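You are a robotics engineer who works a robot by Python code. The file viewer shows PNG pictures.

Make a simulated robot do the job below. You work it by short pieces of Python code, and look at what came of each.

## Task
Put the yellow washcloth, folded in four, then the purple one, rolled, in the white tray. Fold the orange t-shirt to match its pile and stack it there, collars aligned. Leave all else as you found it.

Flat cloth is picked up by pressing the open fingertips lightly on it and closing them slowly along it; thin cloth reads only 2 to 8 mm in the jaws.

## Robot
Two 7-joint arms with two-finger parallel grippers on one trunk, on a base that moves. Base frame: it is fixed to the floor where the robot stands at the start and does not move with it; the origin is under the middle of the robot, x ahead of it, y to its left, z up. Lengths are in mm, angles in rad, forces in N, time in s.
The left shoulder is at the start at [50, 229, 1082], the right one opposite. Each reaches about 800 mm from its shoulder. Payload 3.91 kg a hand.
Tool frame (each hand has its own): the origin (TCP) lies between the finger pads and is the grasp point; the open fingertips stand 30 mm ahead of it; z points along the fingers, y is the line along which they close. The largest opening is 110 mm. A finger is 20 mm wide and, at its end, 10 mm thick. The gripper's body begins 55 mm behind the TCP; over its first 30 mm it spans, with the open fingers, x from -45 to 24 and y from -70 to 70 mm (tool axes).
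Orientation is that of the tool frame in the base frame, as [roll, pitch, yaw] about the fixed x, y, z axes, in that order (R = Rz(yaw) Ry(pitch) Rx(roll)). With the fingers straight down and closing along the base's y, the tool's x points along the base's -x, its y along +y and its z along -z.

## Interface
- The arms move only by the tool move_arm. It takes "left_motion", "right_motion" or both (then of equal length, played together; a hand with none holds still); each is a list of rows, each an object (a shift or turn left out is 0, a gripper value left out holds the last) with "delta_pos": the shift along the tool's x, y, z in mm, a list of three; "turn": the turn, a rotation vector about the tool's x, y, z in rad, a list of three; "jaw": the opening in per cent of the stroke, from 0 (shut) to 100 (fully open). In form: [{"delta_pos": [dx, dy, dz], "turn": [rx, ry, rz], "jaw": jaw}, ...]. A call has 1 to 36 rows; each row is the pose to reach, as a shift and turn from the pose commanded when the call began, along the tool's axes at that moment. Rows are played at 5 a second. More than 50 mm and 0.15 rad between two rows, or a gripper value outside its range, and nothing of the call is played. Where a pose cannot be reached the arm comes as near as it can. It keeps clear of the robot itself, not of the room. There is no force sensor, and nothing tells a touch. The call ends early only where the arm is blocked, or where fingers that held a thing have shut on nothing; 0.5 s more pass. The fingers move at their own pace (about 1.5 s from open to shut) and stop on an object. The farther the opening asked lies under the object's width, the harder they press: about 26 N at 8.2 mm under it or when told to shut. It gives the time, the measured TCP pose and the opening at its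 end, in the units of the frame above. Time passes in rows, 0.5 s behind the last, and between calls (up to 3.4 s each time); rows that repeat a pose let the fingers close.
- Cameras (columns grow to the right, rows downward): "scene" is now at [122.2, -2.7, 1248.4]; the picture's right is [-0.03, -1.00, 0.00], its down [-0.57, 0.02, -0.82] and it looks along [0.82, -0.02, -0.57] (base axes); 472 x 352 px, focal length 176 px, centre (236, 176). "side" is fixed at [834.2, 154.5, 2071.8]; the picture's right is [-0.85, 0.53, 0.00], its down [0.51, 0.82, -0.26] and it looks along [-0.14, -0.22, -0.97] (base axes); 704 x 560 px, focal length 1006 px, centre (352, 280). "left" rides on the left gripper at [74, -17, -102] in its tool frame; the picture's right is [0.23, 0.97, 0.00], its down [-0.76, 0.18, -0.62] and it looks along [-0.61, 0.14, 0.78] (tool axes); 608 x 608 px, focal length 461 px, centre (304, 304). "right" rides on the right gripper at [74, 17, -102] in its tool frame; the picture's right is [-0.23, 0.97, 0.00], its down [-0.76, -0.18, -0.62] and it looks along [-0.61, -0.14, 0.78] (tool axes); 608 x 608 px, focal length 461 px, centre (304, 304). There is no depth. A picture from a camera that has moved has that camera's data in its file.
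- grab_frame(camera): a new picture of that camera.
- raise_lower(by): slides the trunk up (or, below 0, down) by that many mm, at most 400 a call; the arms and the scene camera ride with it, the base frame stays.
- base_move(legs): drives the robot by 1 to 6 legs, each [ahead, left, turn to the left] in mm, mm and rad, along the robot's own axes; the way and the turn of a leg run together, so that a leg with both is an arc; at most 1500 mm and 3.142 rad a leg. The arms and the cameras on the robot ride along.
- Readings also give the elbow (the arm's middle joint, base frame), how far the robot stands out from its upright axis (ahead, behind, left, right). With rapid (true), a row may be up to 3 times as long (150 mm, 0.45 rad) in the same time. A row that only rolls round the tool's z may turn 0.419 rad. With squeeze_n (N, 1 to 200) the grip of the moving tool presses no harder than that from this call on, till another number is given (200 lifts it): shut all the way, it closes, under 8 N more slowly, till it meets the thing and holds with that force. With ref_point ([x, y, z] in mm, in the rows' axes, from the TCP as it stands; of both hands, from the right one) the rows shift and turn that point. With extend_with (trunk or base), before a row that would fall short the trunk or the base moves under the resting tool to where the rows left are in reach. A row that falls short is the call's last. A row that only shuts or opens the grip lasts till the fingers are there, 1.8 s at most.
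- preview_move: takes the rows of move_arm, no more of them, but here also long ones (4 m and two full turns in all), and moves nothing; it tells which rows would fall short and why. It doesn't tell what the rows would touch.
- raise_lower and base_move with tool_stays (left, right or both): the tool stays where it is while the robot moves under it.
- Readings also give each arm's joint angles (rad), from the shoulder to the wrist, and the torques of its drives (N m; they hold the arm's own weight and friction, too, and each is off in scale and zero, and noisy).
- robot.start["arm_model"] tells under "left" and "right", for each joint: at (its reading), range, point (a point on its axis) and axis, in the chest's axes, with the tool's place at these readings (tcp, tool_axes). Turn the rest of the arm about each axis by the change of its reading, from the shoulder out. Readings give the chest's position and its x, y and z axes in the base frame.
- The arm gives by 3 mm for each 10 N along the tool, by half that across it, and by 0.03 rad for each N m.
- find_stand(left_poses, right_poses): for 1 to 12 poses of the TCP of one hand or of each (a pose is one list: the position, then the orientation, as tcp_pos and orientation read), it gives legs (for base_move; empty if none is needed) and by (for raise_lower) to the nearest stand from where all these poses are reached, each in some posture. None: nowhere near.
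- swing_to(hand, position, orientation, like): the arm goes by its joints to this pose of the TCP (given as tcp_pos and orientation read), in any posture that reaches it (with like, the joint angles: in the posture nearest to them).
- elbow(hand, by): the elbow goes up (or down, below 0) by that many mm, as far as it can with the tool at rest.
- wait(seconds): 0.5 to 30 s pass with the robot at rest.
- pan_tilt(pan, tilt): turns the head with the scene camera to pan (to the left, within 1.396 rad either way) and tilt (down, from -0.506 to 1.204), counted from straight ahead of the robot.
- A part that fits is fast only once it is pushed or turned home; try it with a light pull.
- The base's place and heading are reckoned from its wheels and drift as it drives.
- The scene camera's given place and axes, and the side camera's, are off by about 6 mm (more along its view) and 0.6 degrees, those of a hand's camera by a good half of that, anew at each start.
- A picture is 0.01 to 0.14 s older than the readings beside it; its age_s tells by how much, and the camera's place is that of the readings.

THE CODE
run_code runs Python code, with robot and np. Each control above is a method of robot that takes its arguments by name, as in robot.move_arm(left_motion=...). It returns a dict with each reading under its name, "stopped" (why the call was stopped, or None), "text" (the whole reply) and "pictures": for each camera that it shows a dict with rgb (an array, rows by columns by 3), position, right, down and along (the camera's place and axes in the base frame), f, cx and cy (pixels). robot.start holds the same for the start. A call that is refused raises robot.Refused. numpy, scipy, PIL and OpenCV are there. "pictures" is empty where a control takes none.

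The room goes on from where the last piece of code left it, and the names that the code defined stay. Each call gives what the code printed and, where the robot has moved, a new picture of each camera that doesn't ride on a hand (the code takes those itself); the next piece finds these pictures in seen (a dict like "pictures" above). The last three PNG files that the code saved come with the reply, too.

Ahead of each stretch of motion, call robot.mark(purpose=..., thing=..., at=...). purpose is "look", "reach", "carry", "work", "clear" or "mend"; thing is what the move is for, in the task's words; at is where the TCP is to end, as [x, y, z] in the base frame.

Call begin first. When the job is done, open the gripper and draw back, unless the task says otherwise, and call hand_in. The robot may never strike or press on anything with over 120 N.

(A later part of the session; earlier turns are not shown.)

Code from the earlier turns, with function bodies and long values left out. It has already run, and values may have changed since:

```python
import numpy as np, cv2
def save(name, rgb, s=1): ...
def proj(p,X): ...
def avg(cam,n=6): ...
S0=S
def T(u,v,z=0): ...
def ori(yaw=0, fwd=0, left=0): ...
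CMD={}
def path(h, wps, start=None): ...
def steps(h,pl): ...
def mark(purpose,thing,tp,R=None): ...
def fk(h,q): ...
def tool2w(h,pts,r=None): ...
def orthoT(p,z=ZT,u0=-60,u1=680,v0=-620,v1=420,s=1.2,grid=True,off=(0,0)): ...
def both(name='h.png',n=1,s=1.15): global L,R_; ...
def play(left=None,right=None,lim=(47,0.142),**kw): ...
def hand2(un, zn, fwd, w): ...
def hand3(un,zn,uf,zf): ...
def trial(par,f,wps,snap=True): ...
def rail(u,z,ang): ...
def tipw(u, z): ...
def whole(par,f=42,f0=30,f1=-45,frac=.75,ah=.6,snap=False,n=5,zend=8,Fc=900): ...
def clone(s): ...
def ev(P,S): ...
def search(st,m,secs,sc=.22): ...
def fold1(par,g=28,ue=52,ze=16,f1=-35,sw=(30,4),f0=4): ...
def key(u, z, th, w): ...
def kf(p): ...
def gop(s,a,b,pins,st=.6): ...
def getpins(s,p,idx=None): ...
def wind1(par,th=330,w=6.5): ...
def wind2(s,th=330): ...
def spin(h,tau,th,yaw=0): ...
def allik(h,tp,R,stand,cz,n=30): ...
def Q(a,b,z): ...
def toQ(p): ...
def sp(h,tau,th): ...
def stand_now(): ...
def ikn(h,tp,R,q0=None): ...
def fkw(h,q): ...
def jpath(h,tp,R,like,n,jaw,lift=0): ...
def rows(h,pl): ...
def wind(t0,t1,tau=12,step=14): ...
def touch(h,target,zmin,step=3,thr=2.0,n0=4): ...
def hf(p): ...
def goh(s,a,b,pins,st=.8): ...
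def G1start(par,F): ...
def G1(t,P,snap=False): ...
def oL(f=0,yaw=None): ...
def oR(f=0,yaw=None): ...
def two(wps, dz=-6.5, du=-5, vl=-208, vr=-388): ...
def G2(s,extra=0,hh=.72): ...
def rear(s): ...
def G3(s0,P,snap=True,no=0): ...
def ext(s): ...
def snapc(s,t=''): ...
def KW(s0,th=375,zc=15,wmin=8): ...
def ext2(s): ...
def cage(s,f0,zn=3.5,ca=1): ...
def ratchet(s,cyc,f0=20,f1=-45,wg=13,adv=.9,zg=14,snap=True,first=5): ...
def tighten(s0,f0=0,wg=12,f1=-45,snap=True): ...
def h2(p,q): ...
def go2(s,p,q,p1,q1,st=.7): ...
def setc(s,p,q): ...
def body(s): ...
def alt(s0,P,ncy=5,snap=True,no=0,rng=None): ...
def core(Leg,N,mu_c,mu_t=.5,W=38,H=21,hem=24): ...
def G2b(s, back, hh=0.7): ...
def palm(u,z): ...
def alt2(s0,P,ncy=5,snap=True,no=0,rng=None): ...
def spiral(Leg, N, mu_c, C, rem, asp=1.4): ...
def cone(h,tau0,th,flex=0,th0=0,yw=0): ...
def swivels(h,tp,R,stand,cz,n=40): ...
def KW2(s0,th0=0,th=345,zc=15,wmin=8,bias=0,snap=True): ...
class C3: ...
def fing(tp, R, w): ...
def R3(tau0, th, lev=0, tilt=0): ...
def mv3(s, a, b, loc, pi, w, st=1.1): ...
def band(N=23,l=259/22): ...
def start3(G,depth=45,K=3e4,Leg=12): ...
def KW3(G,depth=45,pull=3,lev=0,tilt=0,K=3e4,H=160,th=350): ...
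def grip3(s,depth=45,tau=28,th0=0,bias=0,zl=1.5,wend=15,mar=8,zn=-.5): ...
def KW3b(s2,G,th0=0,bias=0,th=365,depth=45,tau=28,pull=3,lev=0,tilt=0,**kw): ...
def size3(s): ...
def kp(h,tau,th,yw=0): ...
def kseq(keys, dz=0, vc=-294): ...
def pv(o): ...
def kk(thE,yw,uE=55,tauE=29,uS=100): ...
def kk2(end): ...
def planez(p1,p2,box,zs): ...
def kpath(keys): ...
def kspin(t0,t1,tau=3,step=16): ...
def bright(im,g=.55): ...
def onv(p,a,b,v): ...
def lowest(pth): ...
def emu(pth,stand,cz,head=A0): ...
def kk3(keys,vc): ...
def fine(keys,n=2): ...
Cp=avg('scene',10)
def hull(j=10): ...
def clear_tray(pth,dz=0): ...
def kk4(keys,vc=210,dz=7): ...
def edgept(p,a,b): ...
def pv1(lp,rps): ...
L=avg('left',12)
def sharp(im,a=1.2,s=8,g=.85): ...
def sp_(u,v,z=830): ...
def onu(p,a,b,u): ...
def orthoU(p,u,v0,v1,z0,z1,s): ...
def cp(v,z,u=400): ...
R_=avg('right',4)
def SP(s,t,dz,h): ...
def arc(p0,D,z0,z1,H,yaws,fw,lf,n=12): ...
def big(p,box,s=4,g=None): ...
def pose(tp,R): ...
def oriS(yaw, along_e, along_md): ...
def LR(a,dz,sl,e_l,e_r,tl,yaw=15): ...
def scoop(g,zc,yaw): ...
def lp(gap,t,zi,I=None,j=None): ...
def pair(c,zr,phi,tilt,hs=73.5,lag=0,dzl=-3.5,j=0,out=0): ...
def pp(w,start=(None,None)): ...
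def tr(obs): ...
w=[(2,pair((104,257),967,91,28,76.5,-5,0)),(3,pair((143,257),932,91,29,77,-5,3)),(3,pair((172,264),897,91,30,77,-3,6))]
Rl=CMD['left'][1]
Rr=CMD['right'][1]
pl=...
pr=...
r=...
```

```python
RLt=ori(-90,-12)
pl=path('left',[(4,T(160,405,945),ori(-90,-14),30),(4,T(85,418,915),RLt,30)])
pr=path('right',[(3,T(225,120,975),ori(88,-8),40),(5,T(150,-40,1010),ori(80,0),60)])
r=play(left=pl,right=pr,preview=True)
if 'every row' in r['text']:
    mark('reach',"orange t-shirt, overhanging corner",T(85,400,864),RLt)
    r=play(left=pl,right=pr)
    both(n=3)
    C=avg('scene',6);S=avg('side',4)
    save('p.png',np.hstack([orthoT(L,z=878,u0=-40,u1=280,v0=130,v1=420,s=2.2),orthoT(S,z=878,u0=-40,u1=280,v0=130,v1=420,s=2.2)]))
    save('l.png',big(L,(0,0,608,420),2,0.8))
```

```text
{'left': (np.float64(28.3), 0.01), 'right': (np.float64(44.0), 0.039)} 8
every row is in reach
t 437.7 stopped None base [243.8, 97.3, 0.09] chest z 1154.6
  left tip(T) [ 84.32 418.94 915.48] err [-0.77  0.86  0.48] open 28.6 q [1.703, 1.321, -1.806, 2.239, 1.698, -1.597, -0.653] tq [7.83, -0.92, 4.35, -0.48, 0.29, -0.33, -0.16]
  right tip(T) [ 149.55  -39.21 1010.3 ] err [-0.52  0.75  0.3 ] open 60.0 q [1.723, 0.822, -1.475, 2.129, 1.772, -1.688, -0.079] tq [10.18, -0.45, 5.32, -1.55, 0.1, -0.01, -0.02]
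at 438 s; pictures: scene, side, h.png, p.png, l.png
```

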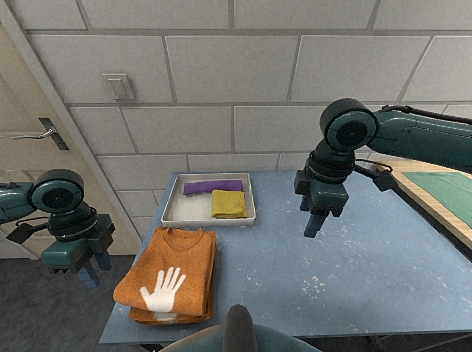

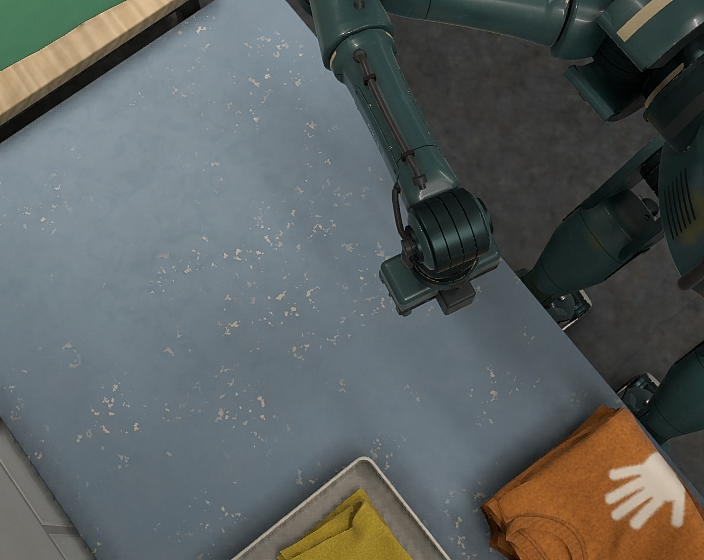

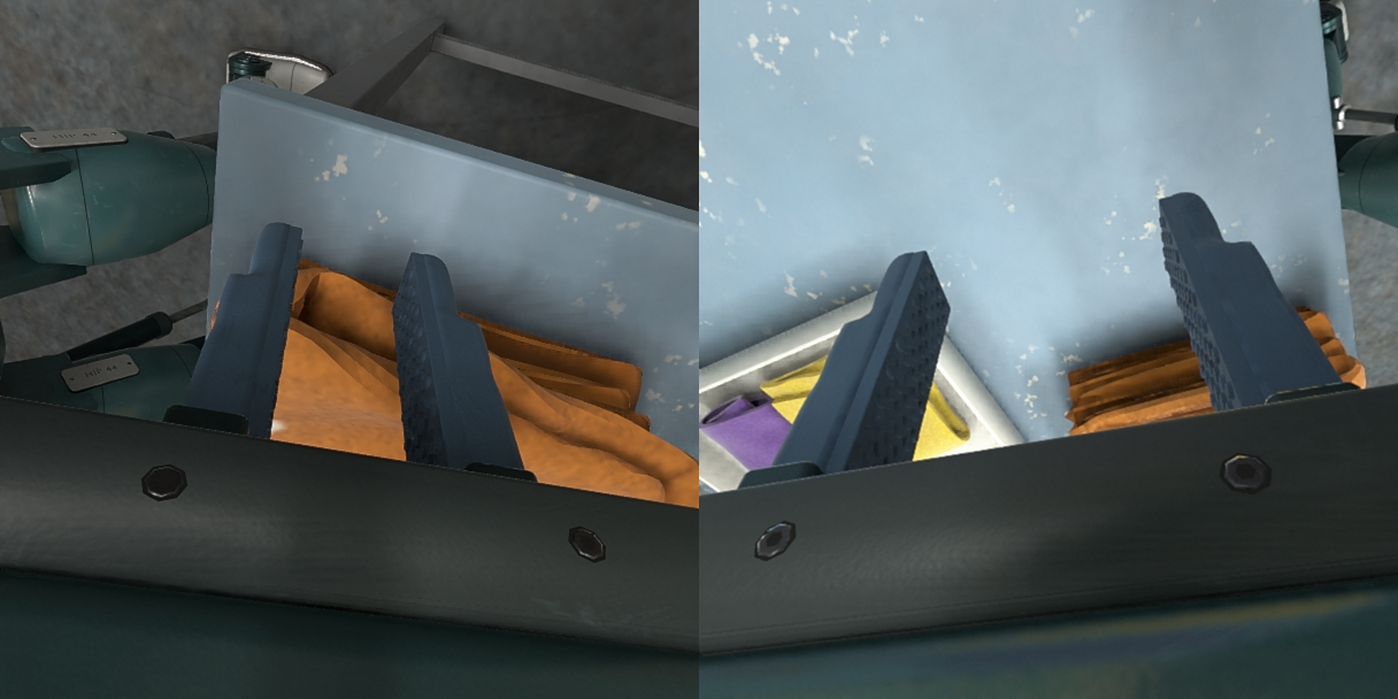

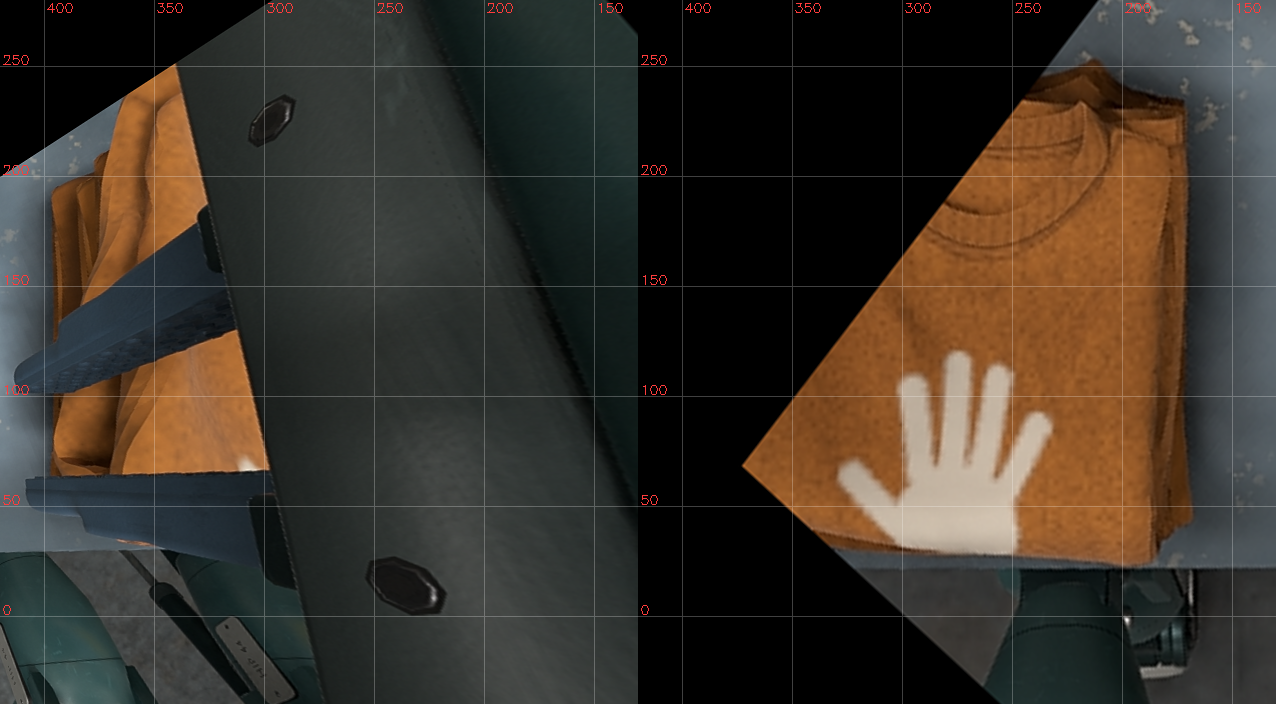

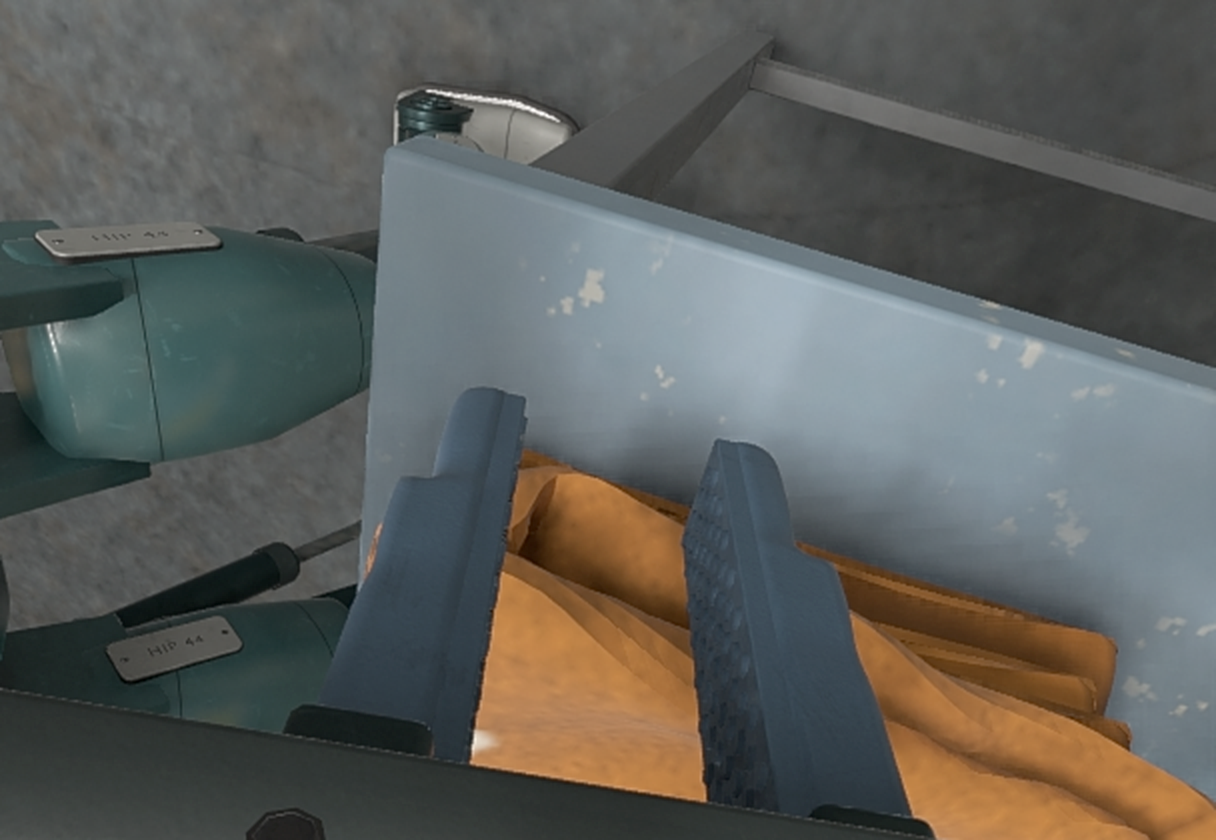

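```python
pl=path('left',[(3,T(82,404,868),ori(-94,-11),30),(2,T(81,393,865),ori(-93,-11),30),(5,T(79,374,865),ori(-89,-11),30)])
r=play(left=pl,preview=True)
if 'every row' in r['text']:
    mark('work',"orange t-shirt, square it on the pile",pl[-1][0],pl[-1][1])
    r=play(left=pl)
    both(n=3)
    C=avg('scene',6);S=avg('side',4)
    save('p.png',np.hstack([orthoT(C,z=882,u0=-40,u1=280,v0=130,v1=420,s=2.2),orthoT(S,z=882,u0=-40,u1=280,v0=130,v1=420,s=2.2)]))
```

```text
{'left': (np.float64(22.8), 0.024)} 10
every row is in reach
t 439.9 stopped None base [243.8, 97.3, 0.09] chest z 1154.6
  left tip(T) [ 78.89 374.59 865.67] err [-0.17  0.58  0.67] open 28.6 q [1.566, 1.178, -1.847, 2.269, 1.56, -1.45, -0.464] tq [8.24, 0.23, 4.12, 0.66, 0.12, -0.18, -0.05]
  right tip(T) [ 149.87  -39.   1010.2 ] err [-0.23  0.99  0.2 ] open 60.0 q [1.723, 0.819, -1.477, 2.126, 1.772, -1.689, -0.079] tq [10.69, -0.09, 5.54, -1.12, 0.0, 0.04, -0.01]
at 440 s; pictures: scene, side, h.png, p.png
```

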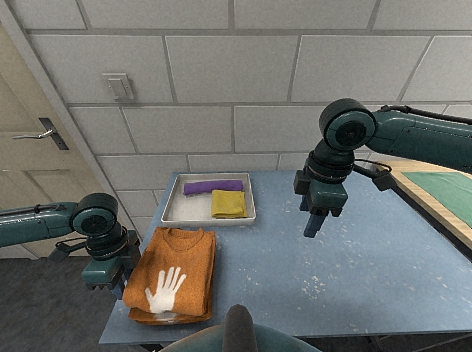

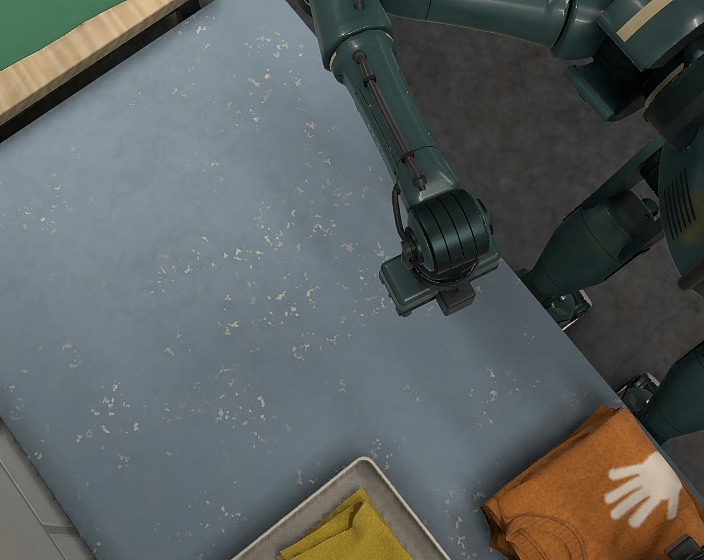

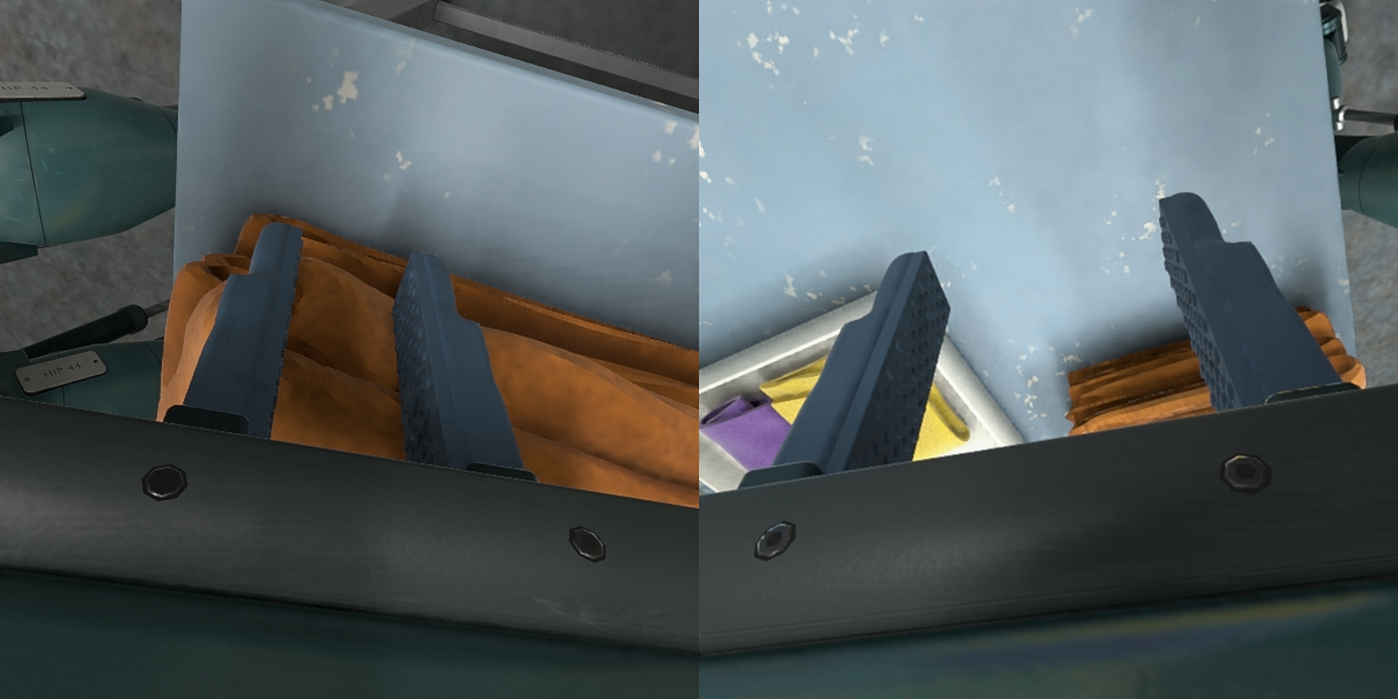

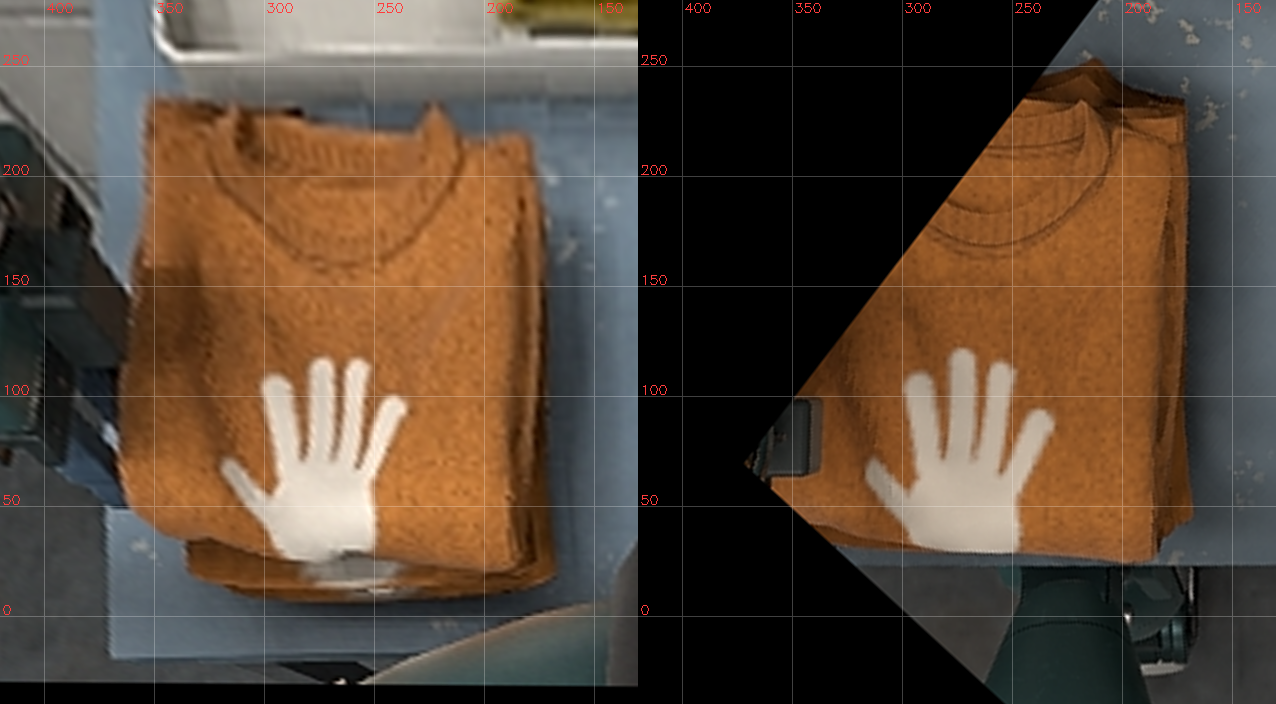

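```python
pl=path('left',[(3,T(80,396,868),ori(-90,-11),30),(3,T(95,418,925),ori(-90,-12),40),(4,T(150,440,1000),ori(-90,-12),60)])
r=play(left=pl,preview=True)
if 'every row' in r['text']:
    mark('clear',"orange t-shirt",pl[-1][0],pl[-1][1])
    r=play(left=pl)
    both(n=3)
    C=avg('scene',8);S=avg('side',4)
    save('p.png',np.hstack([orthoT(C,z=882,u0=-40,u1=280,v0=130,v1=420,s=2.2),orthoT(S,z=882,u0=-40,u1=280,v0=130,v1=420,s=2.2)]))
    save('c.png',big(C,(80,160,280,352),5))
```

```text
{'left': (np.float64(26.2), 0.006)} 10
every row is in reach
t 442.6 stopped None base [243.8, 97.3, 0.09] chest z 1156.2
  left tip(T) [ 149.74  440.78 1000.87] err [-0.34  0.75  0.87] open 59.7 q [1.812, 1.208, -1.66, 1.955, 1.852, -1.817, -0.789] tq [10.37, -1.43, 4.8, -0.77, 0.05, -0.2, -0.06]
  right tip(T) [ 149.78  -38.93 1010.3 ] err [-0.32  1.05  0.3 ] open 60.0 q [1.719, 0.819, -1.478, 2.128, 1.768, -1.686, -0.079] tq [10.74, -0.64, 5.59, -1.17, 0.04, 0.05, -0.01]
at 443 s; pictures: scene, side, h.png, p.png, c.png
```

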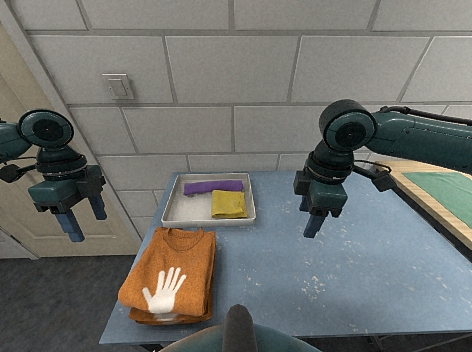

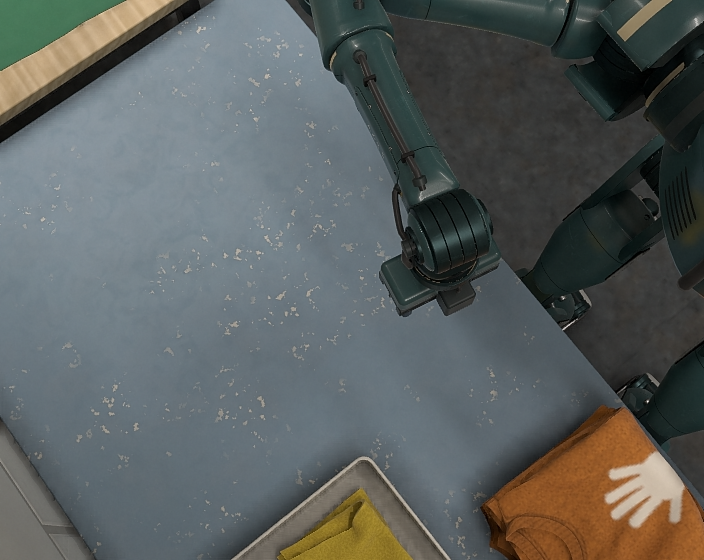

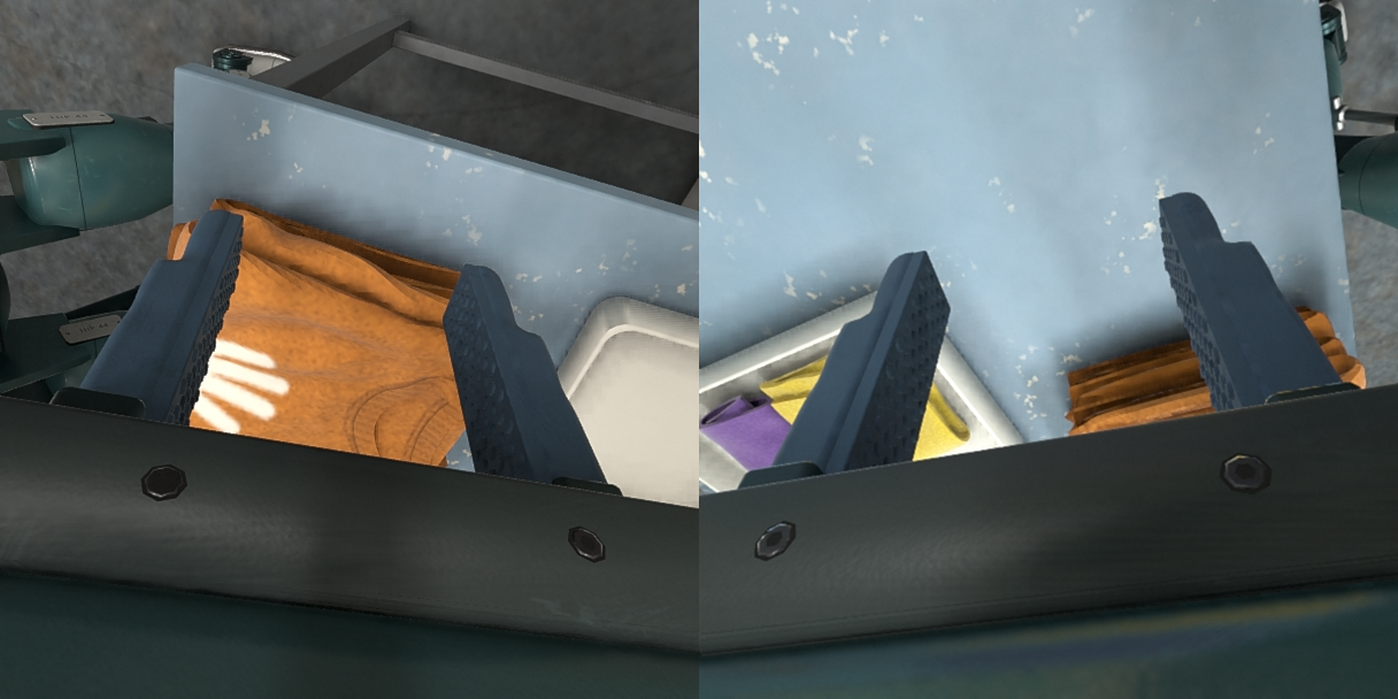

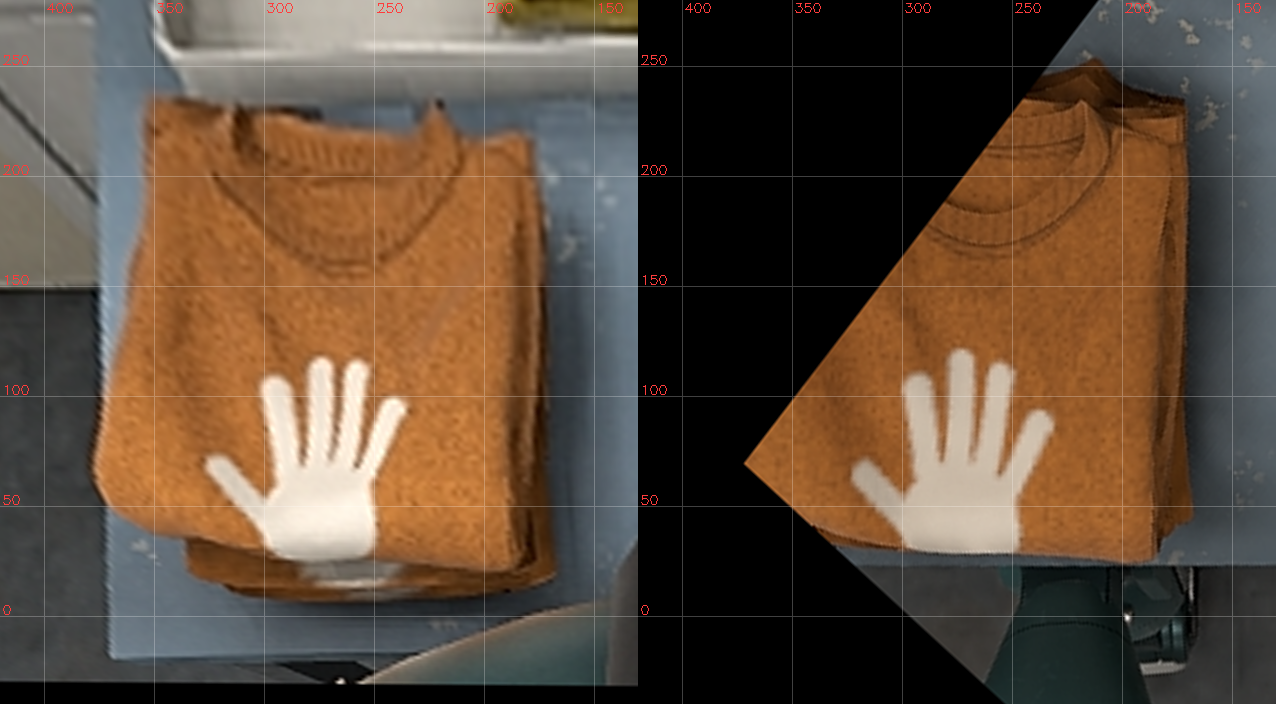

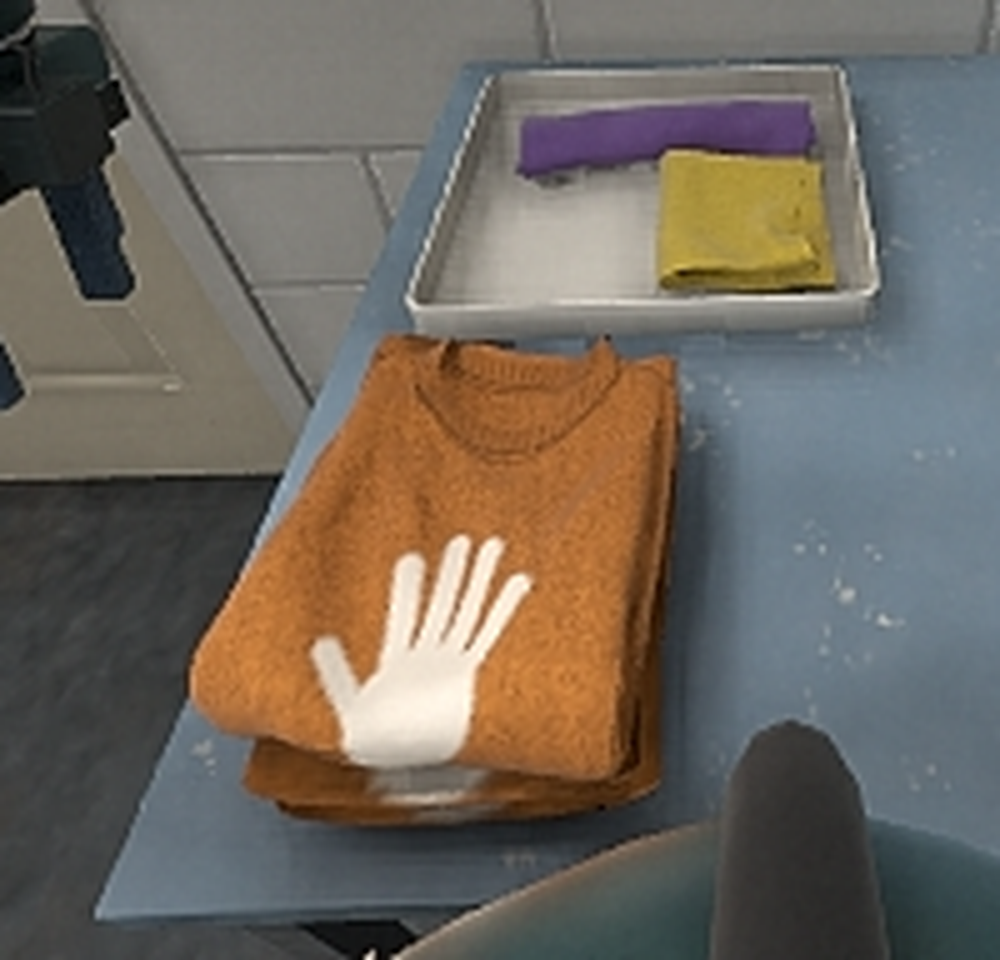

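```python
Sf=S;Cf=C
def cs(x,y): return (80+x/5,160+y/5)
def sp(u,v,z=882):  # side pixel of an ortho point
    return tuple(proj(S,T(u,v,z)))
for nm,c,s in (('middle tip',cs(460,538),sp(120,273)),('thumb tip',cs(322,640),sp(68,319)),('little tip',cs(524,577),sp(91,234)),('right collar corner',cs(605,342),sp(234,217)),('neck bottom',cs(508,460),sp(164,259))):
    print(nm,tr([(C,*c),(S,*s)]))
print('middle tip L+C',tr([(L,288/1.15,386/1.15),(C,*cs(460,538))]))
# same features on the pile's top shirt at the start, for the frames' offset
a=np.asarray(S0['rgb']).astype(float);b=np.asarray(S['rgb']).astype(float)
save('d.png',np.hstack([big(S0,(0,0,704,560),1),big(S,(0,0,704,560),1)]))
mix=np.dstack([a.mean(2),b.mean(2),b.mean(2)]).astype(np.uint8)
save('m.png',np.hstack([cv2.resize(bright(mix[380:560,220:704],0.6),None,fx=2.4,fy=2.4),np.pad(cv2.resize(bright(mix[0:150,0:200],0.6),None,fx=2.4,fy=2.4),((0,72),(0,0),(0,0)))]))
save('c.png',big(C,(0,0,472,352),3))
```

```text
middle tip (array([118.6, 274.8, 877.5]), array([[ 0.5, -0.1],
       [ 1. ,  0.7]]))
thumb tip (array([ 69.3, 318.9, 889.3]), array([[ 0.6, -0.2],
       [ 1.1,  0.5]]))
little tip (array([ 93.3, 234.5, 893.2]), array([[ 0.8, -0.1],
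       [ 1.2,  0.9]]))
right collar corner (array([233. , 219.7, 877.5]), array([[ 0.8, -0.1],
       [ 1.6,  1.5]]))
neck bottom (array([161.8, 261.9, 872.7]), array([[ 0.7, -0.1],
       [ 1.3,  1. ]]))
middle tip L+C (array([119.7, 275.8, 877.2]), array([[-1.1, -1.2],
       [ 0.3, -0.5]]))
at 443 s; pictures: d.png, m.png, c.png
```

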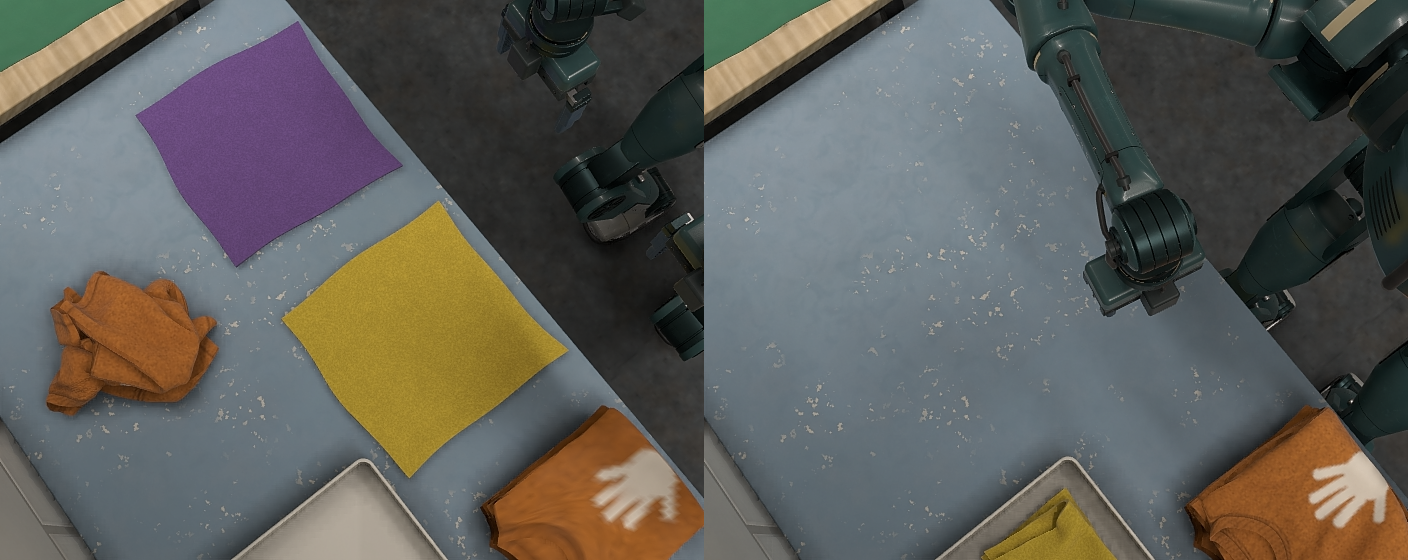

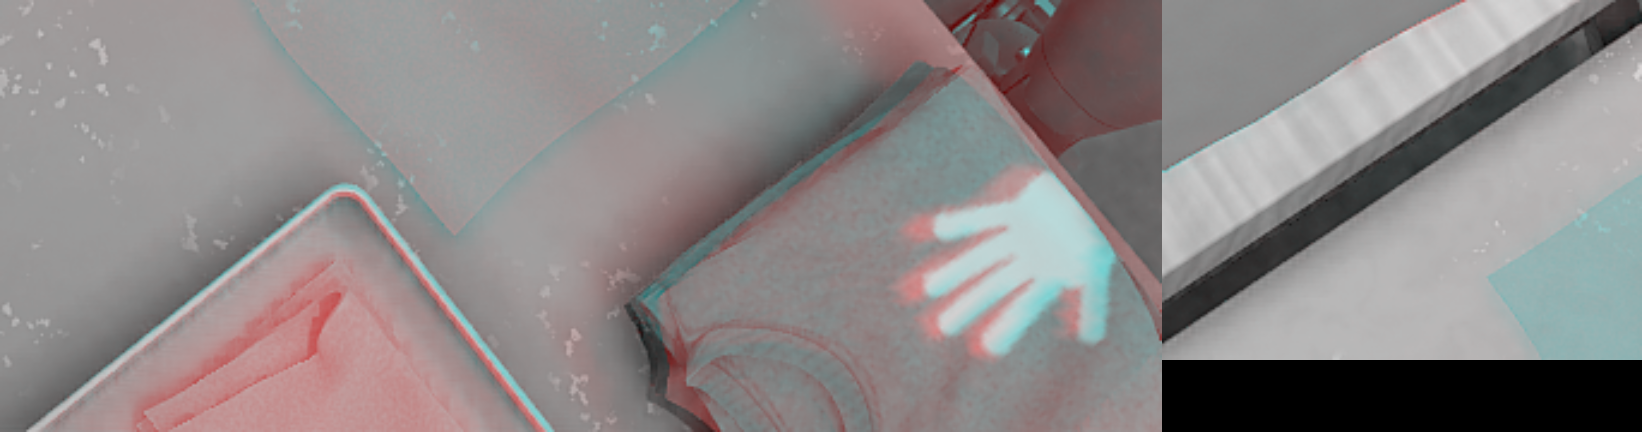

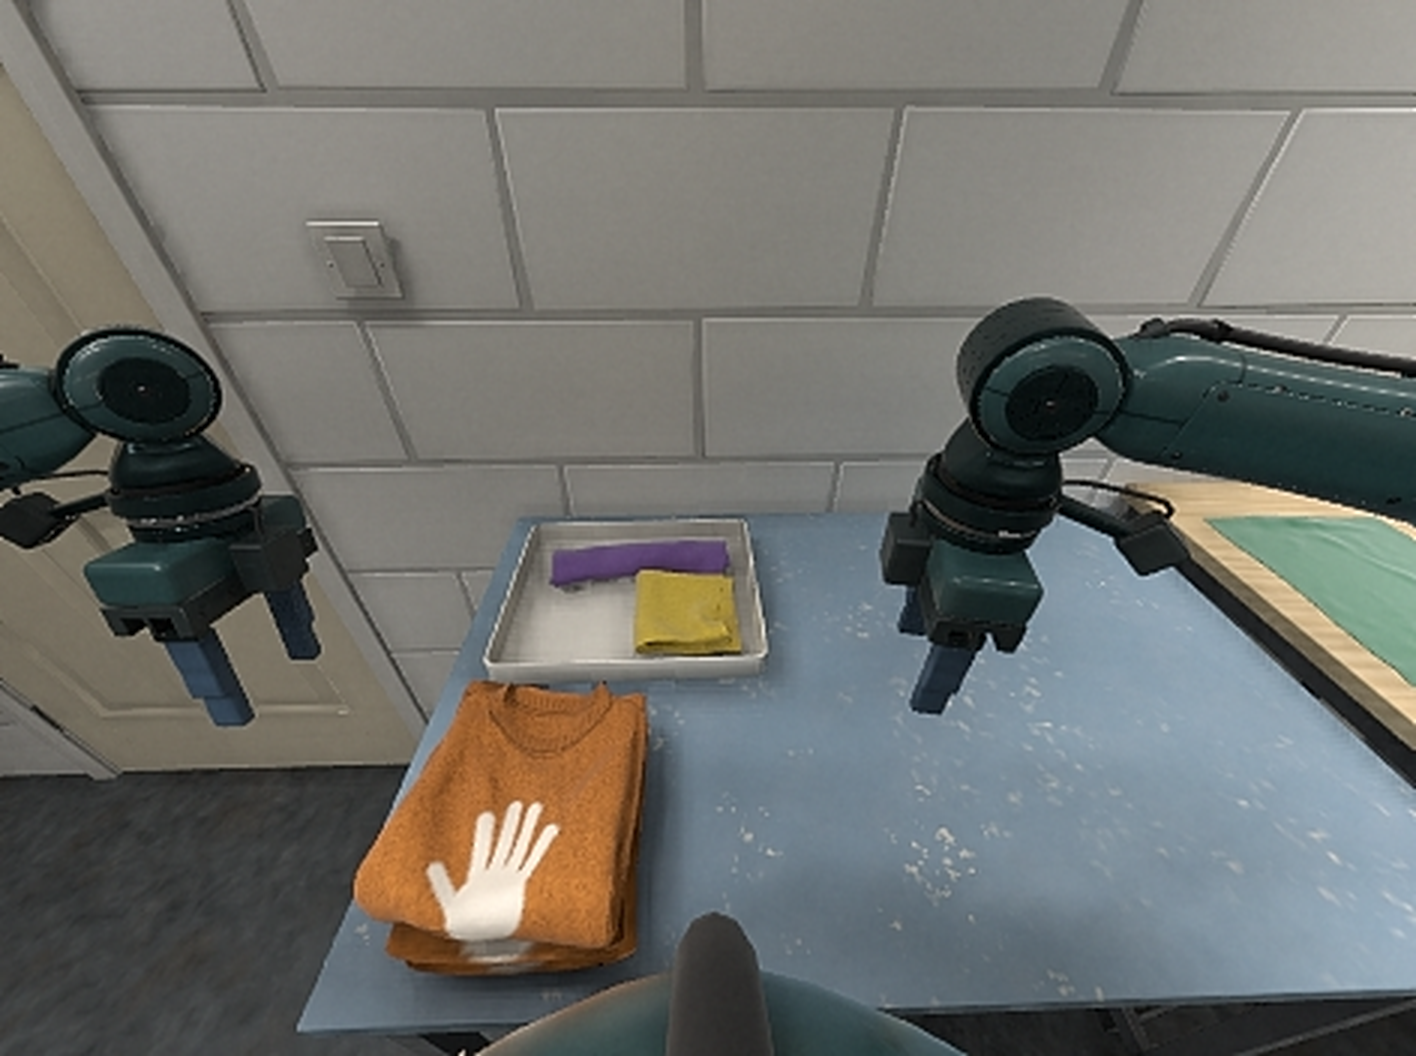

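```python
from PIL import Image
for cam in ("side","scene"):
    r = robot.grab_frame(camera=cam)
    im = Image.fromarray(np.asarray(r["pictures"][cam]["rgb"]).astype(np.uint8))
    im = im.resize((im.width*2, im.height*2), Image.LANCZOS)
    im.save(f"final_check_{cam}.png")
print(r["text"][:1500])
```

```text
taken
at 443 s; pictures: final_check_side.png, final_check_scene.png
```

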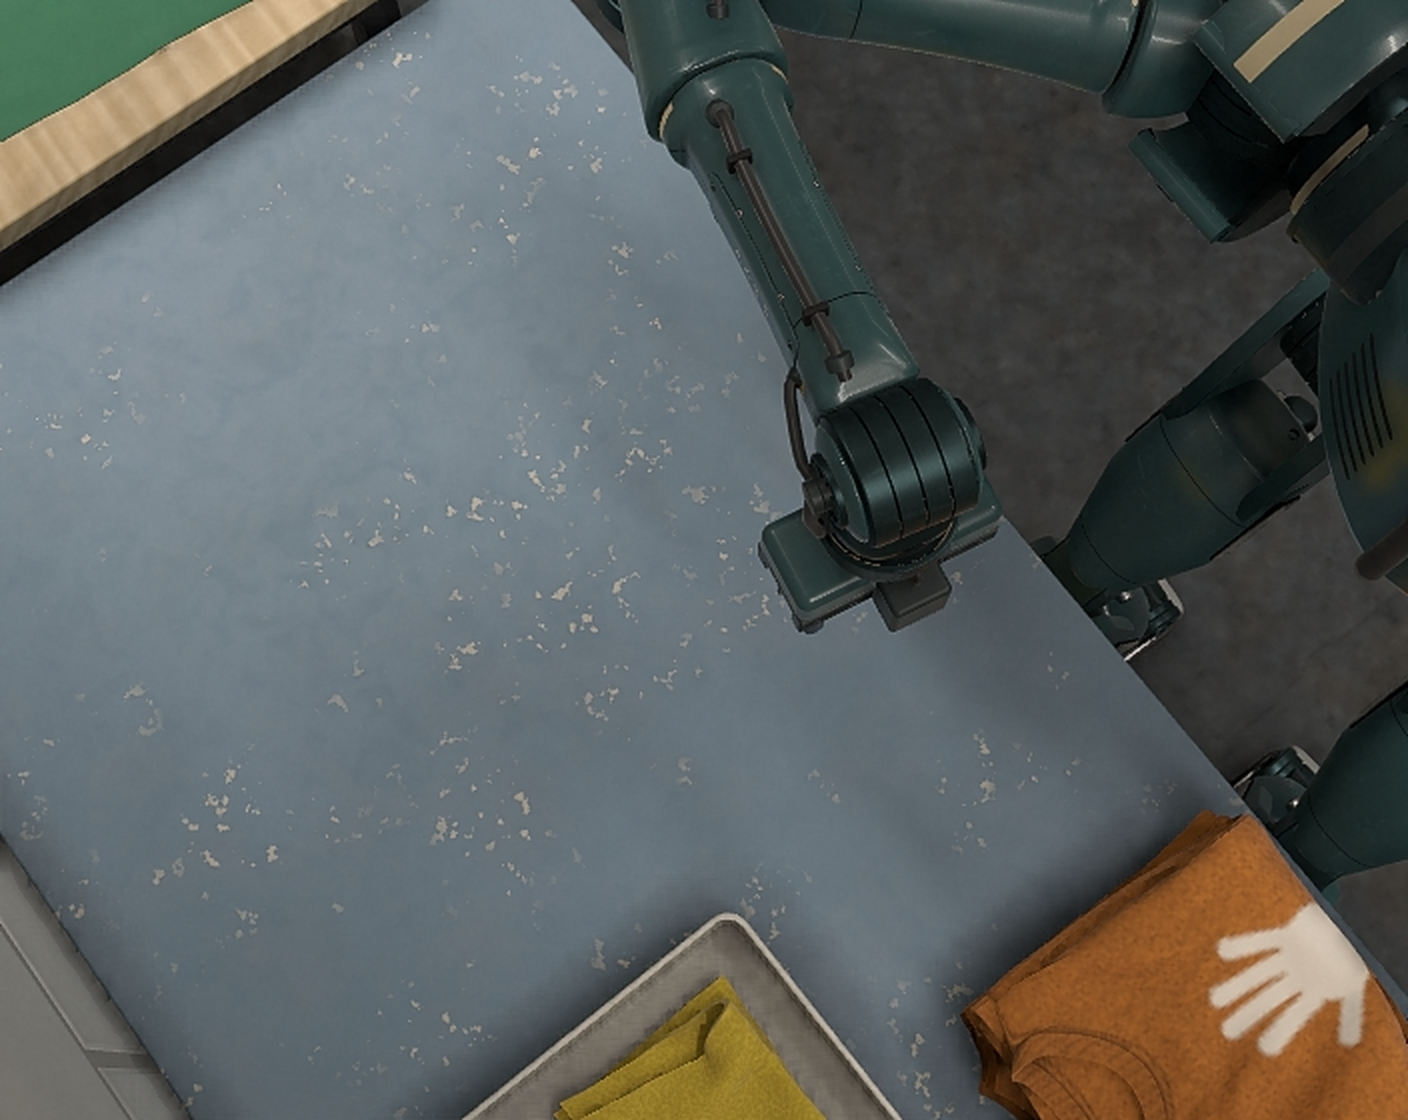

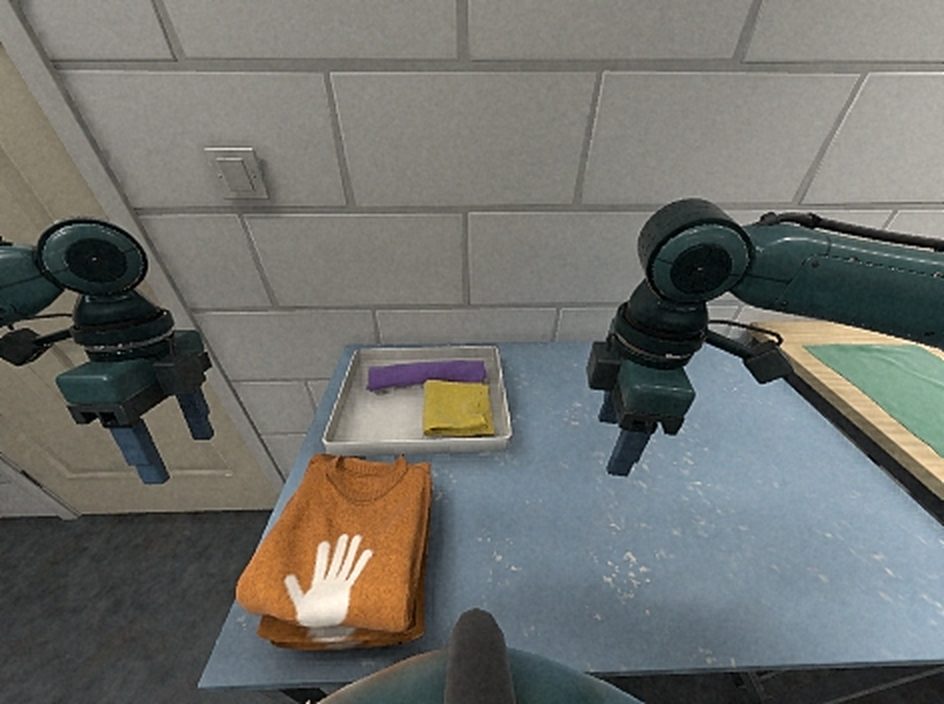

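Request:
hand_in()

```text
Handed in.
```

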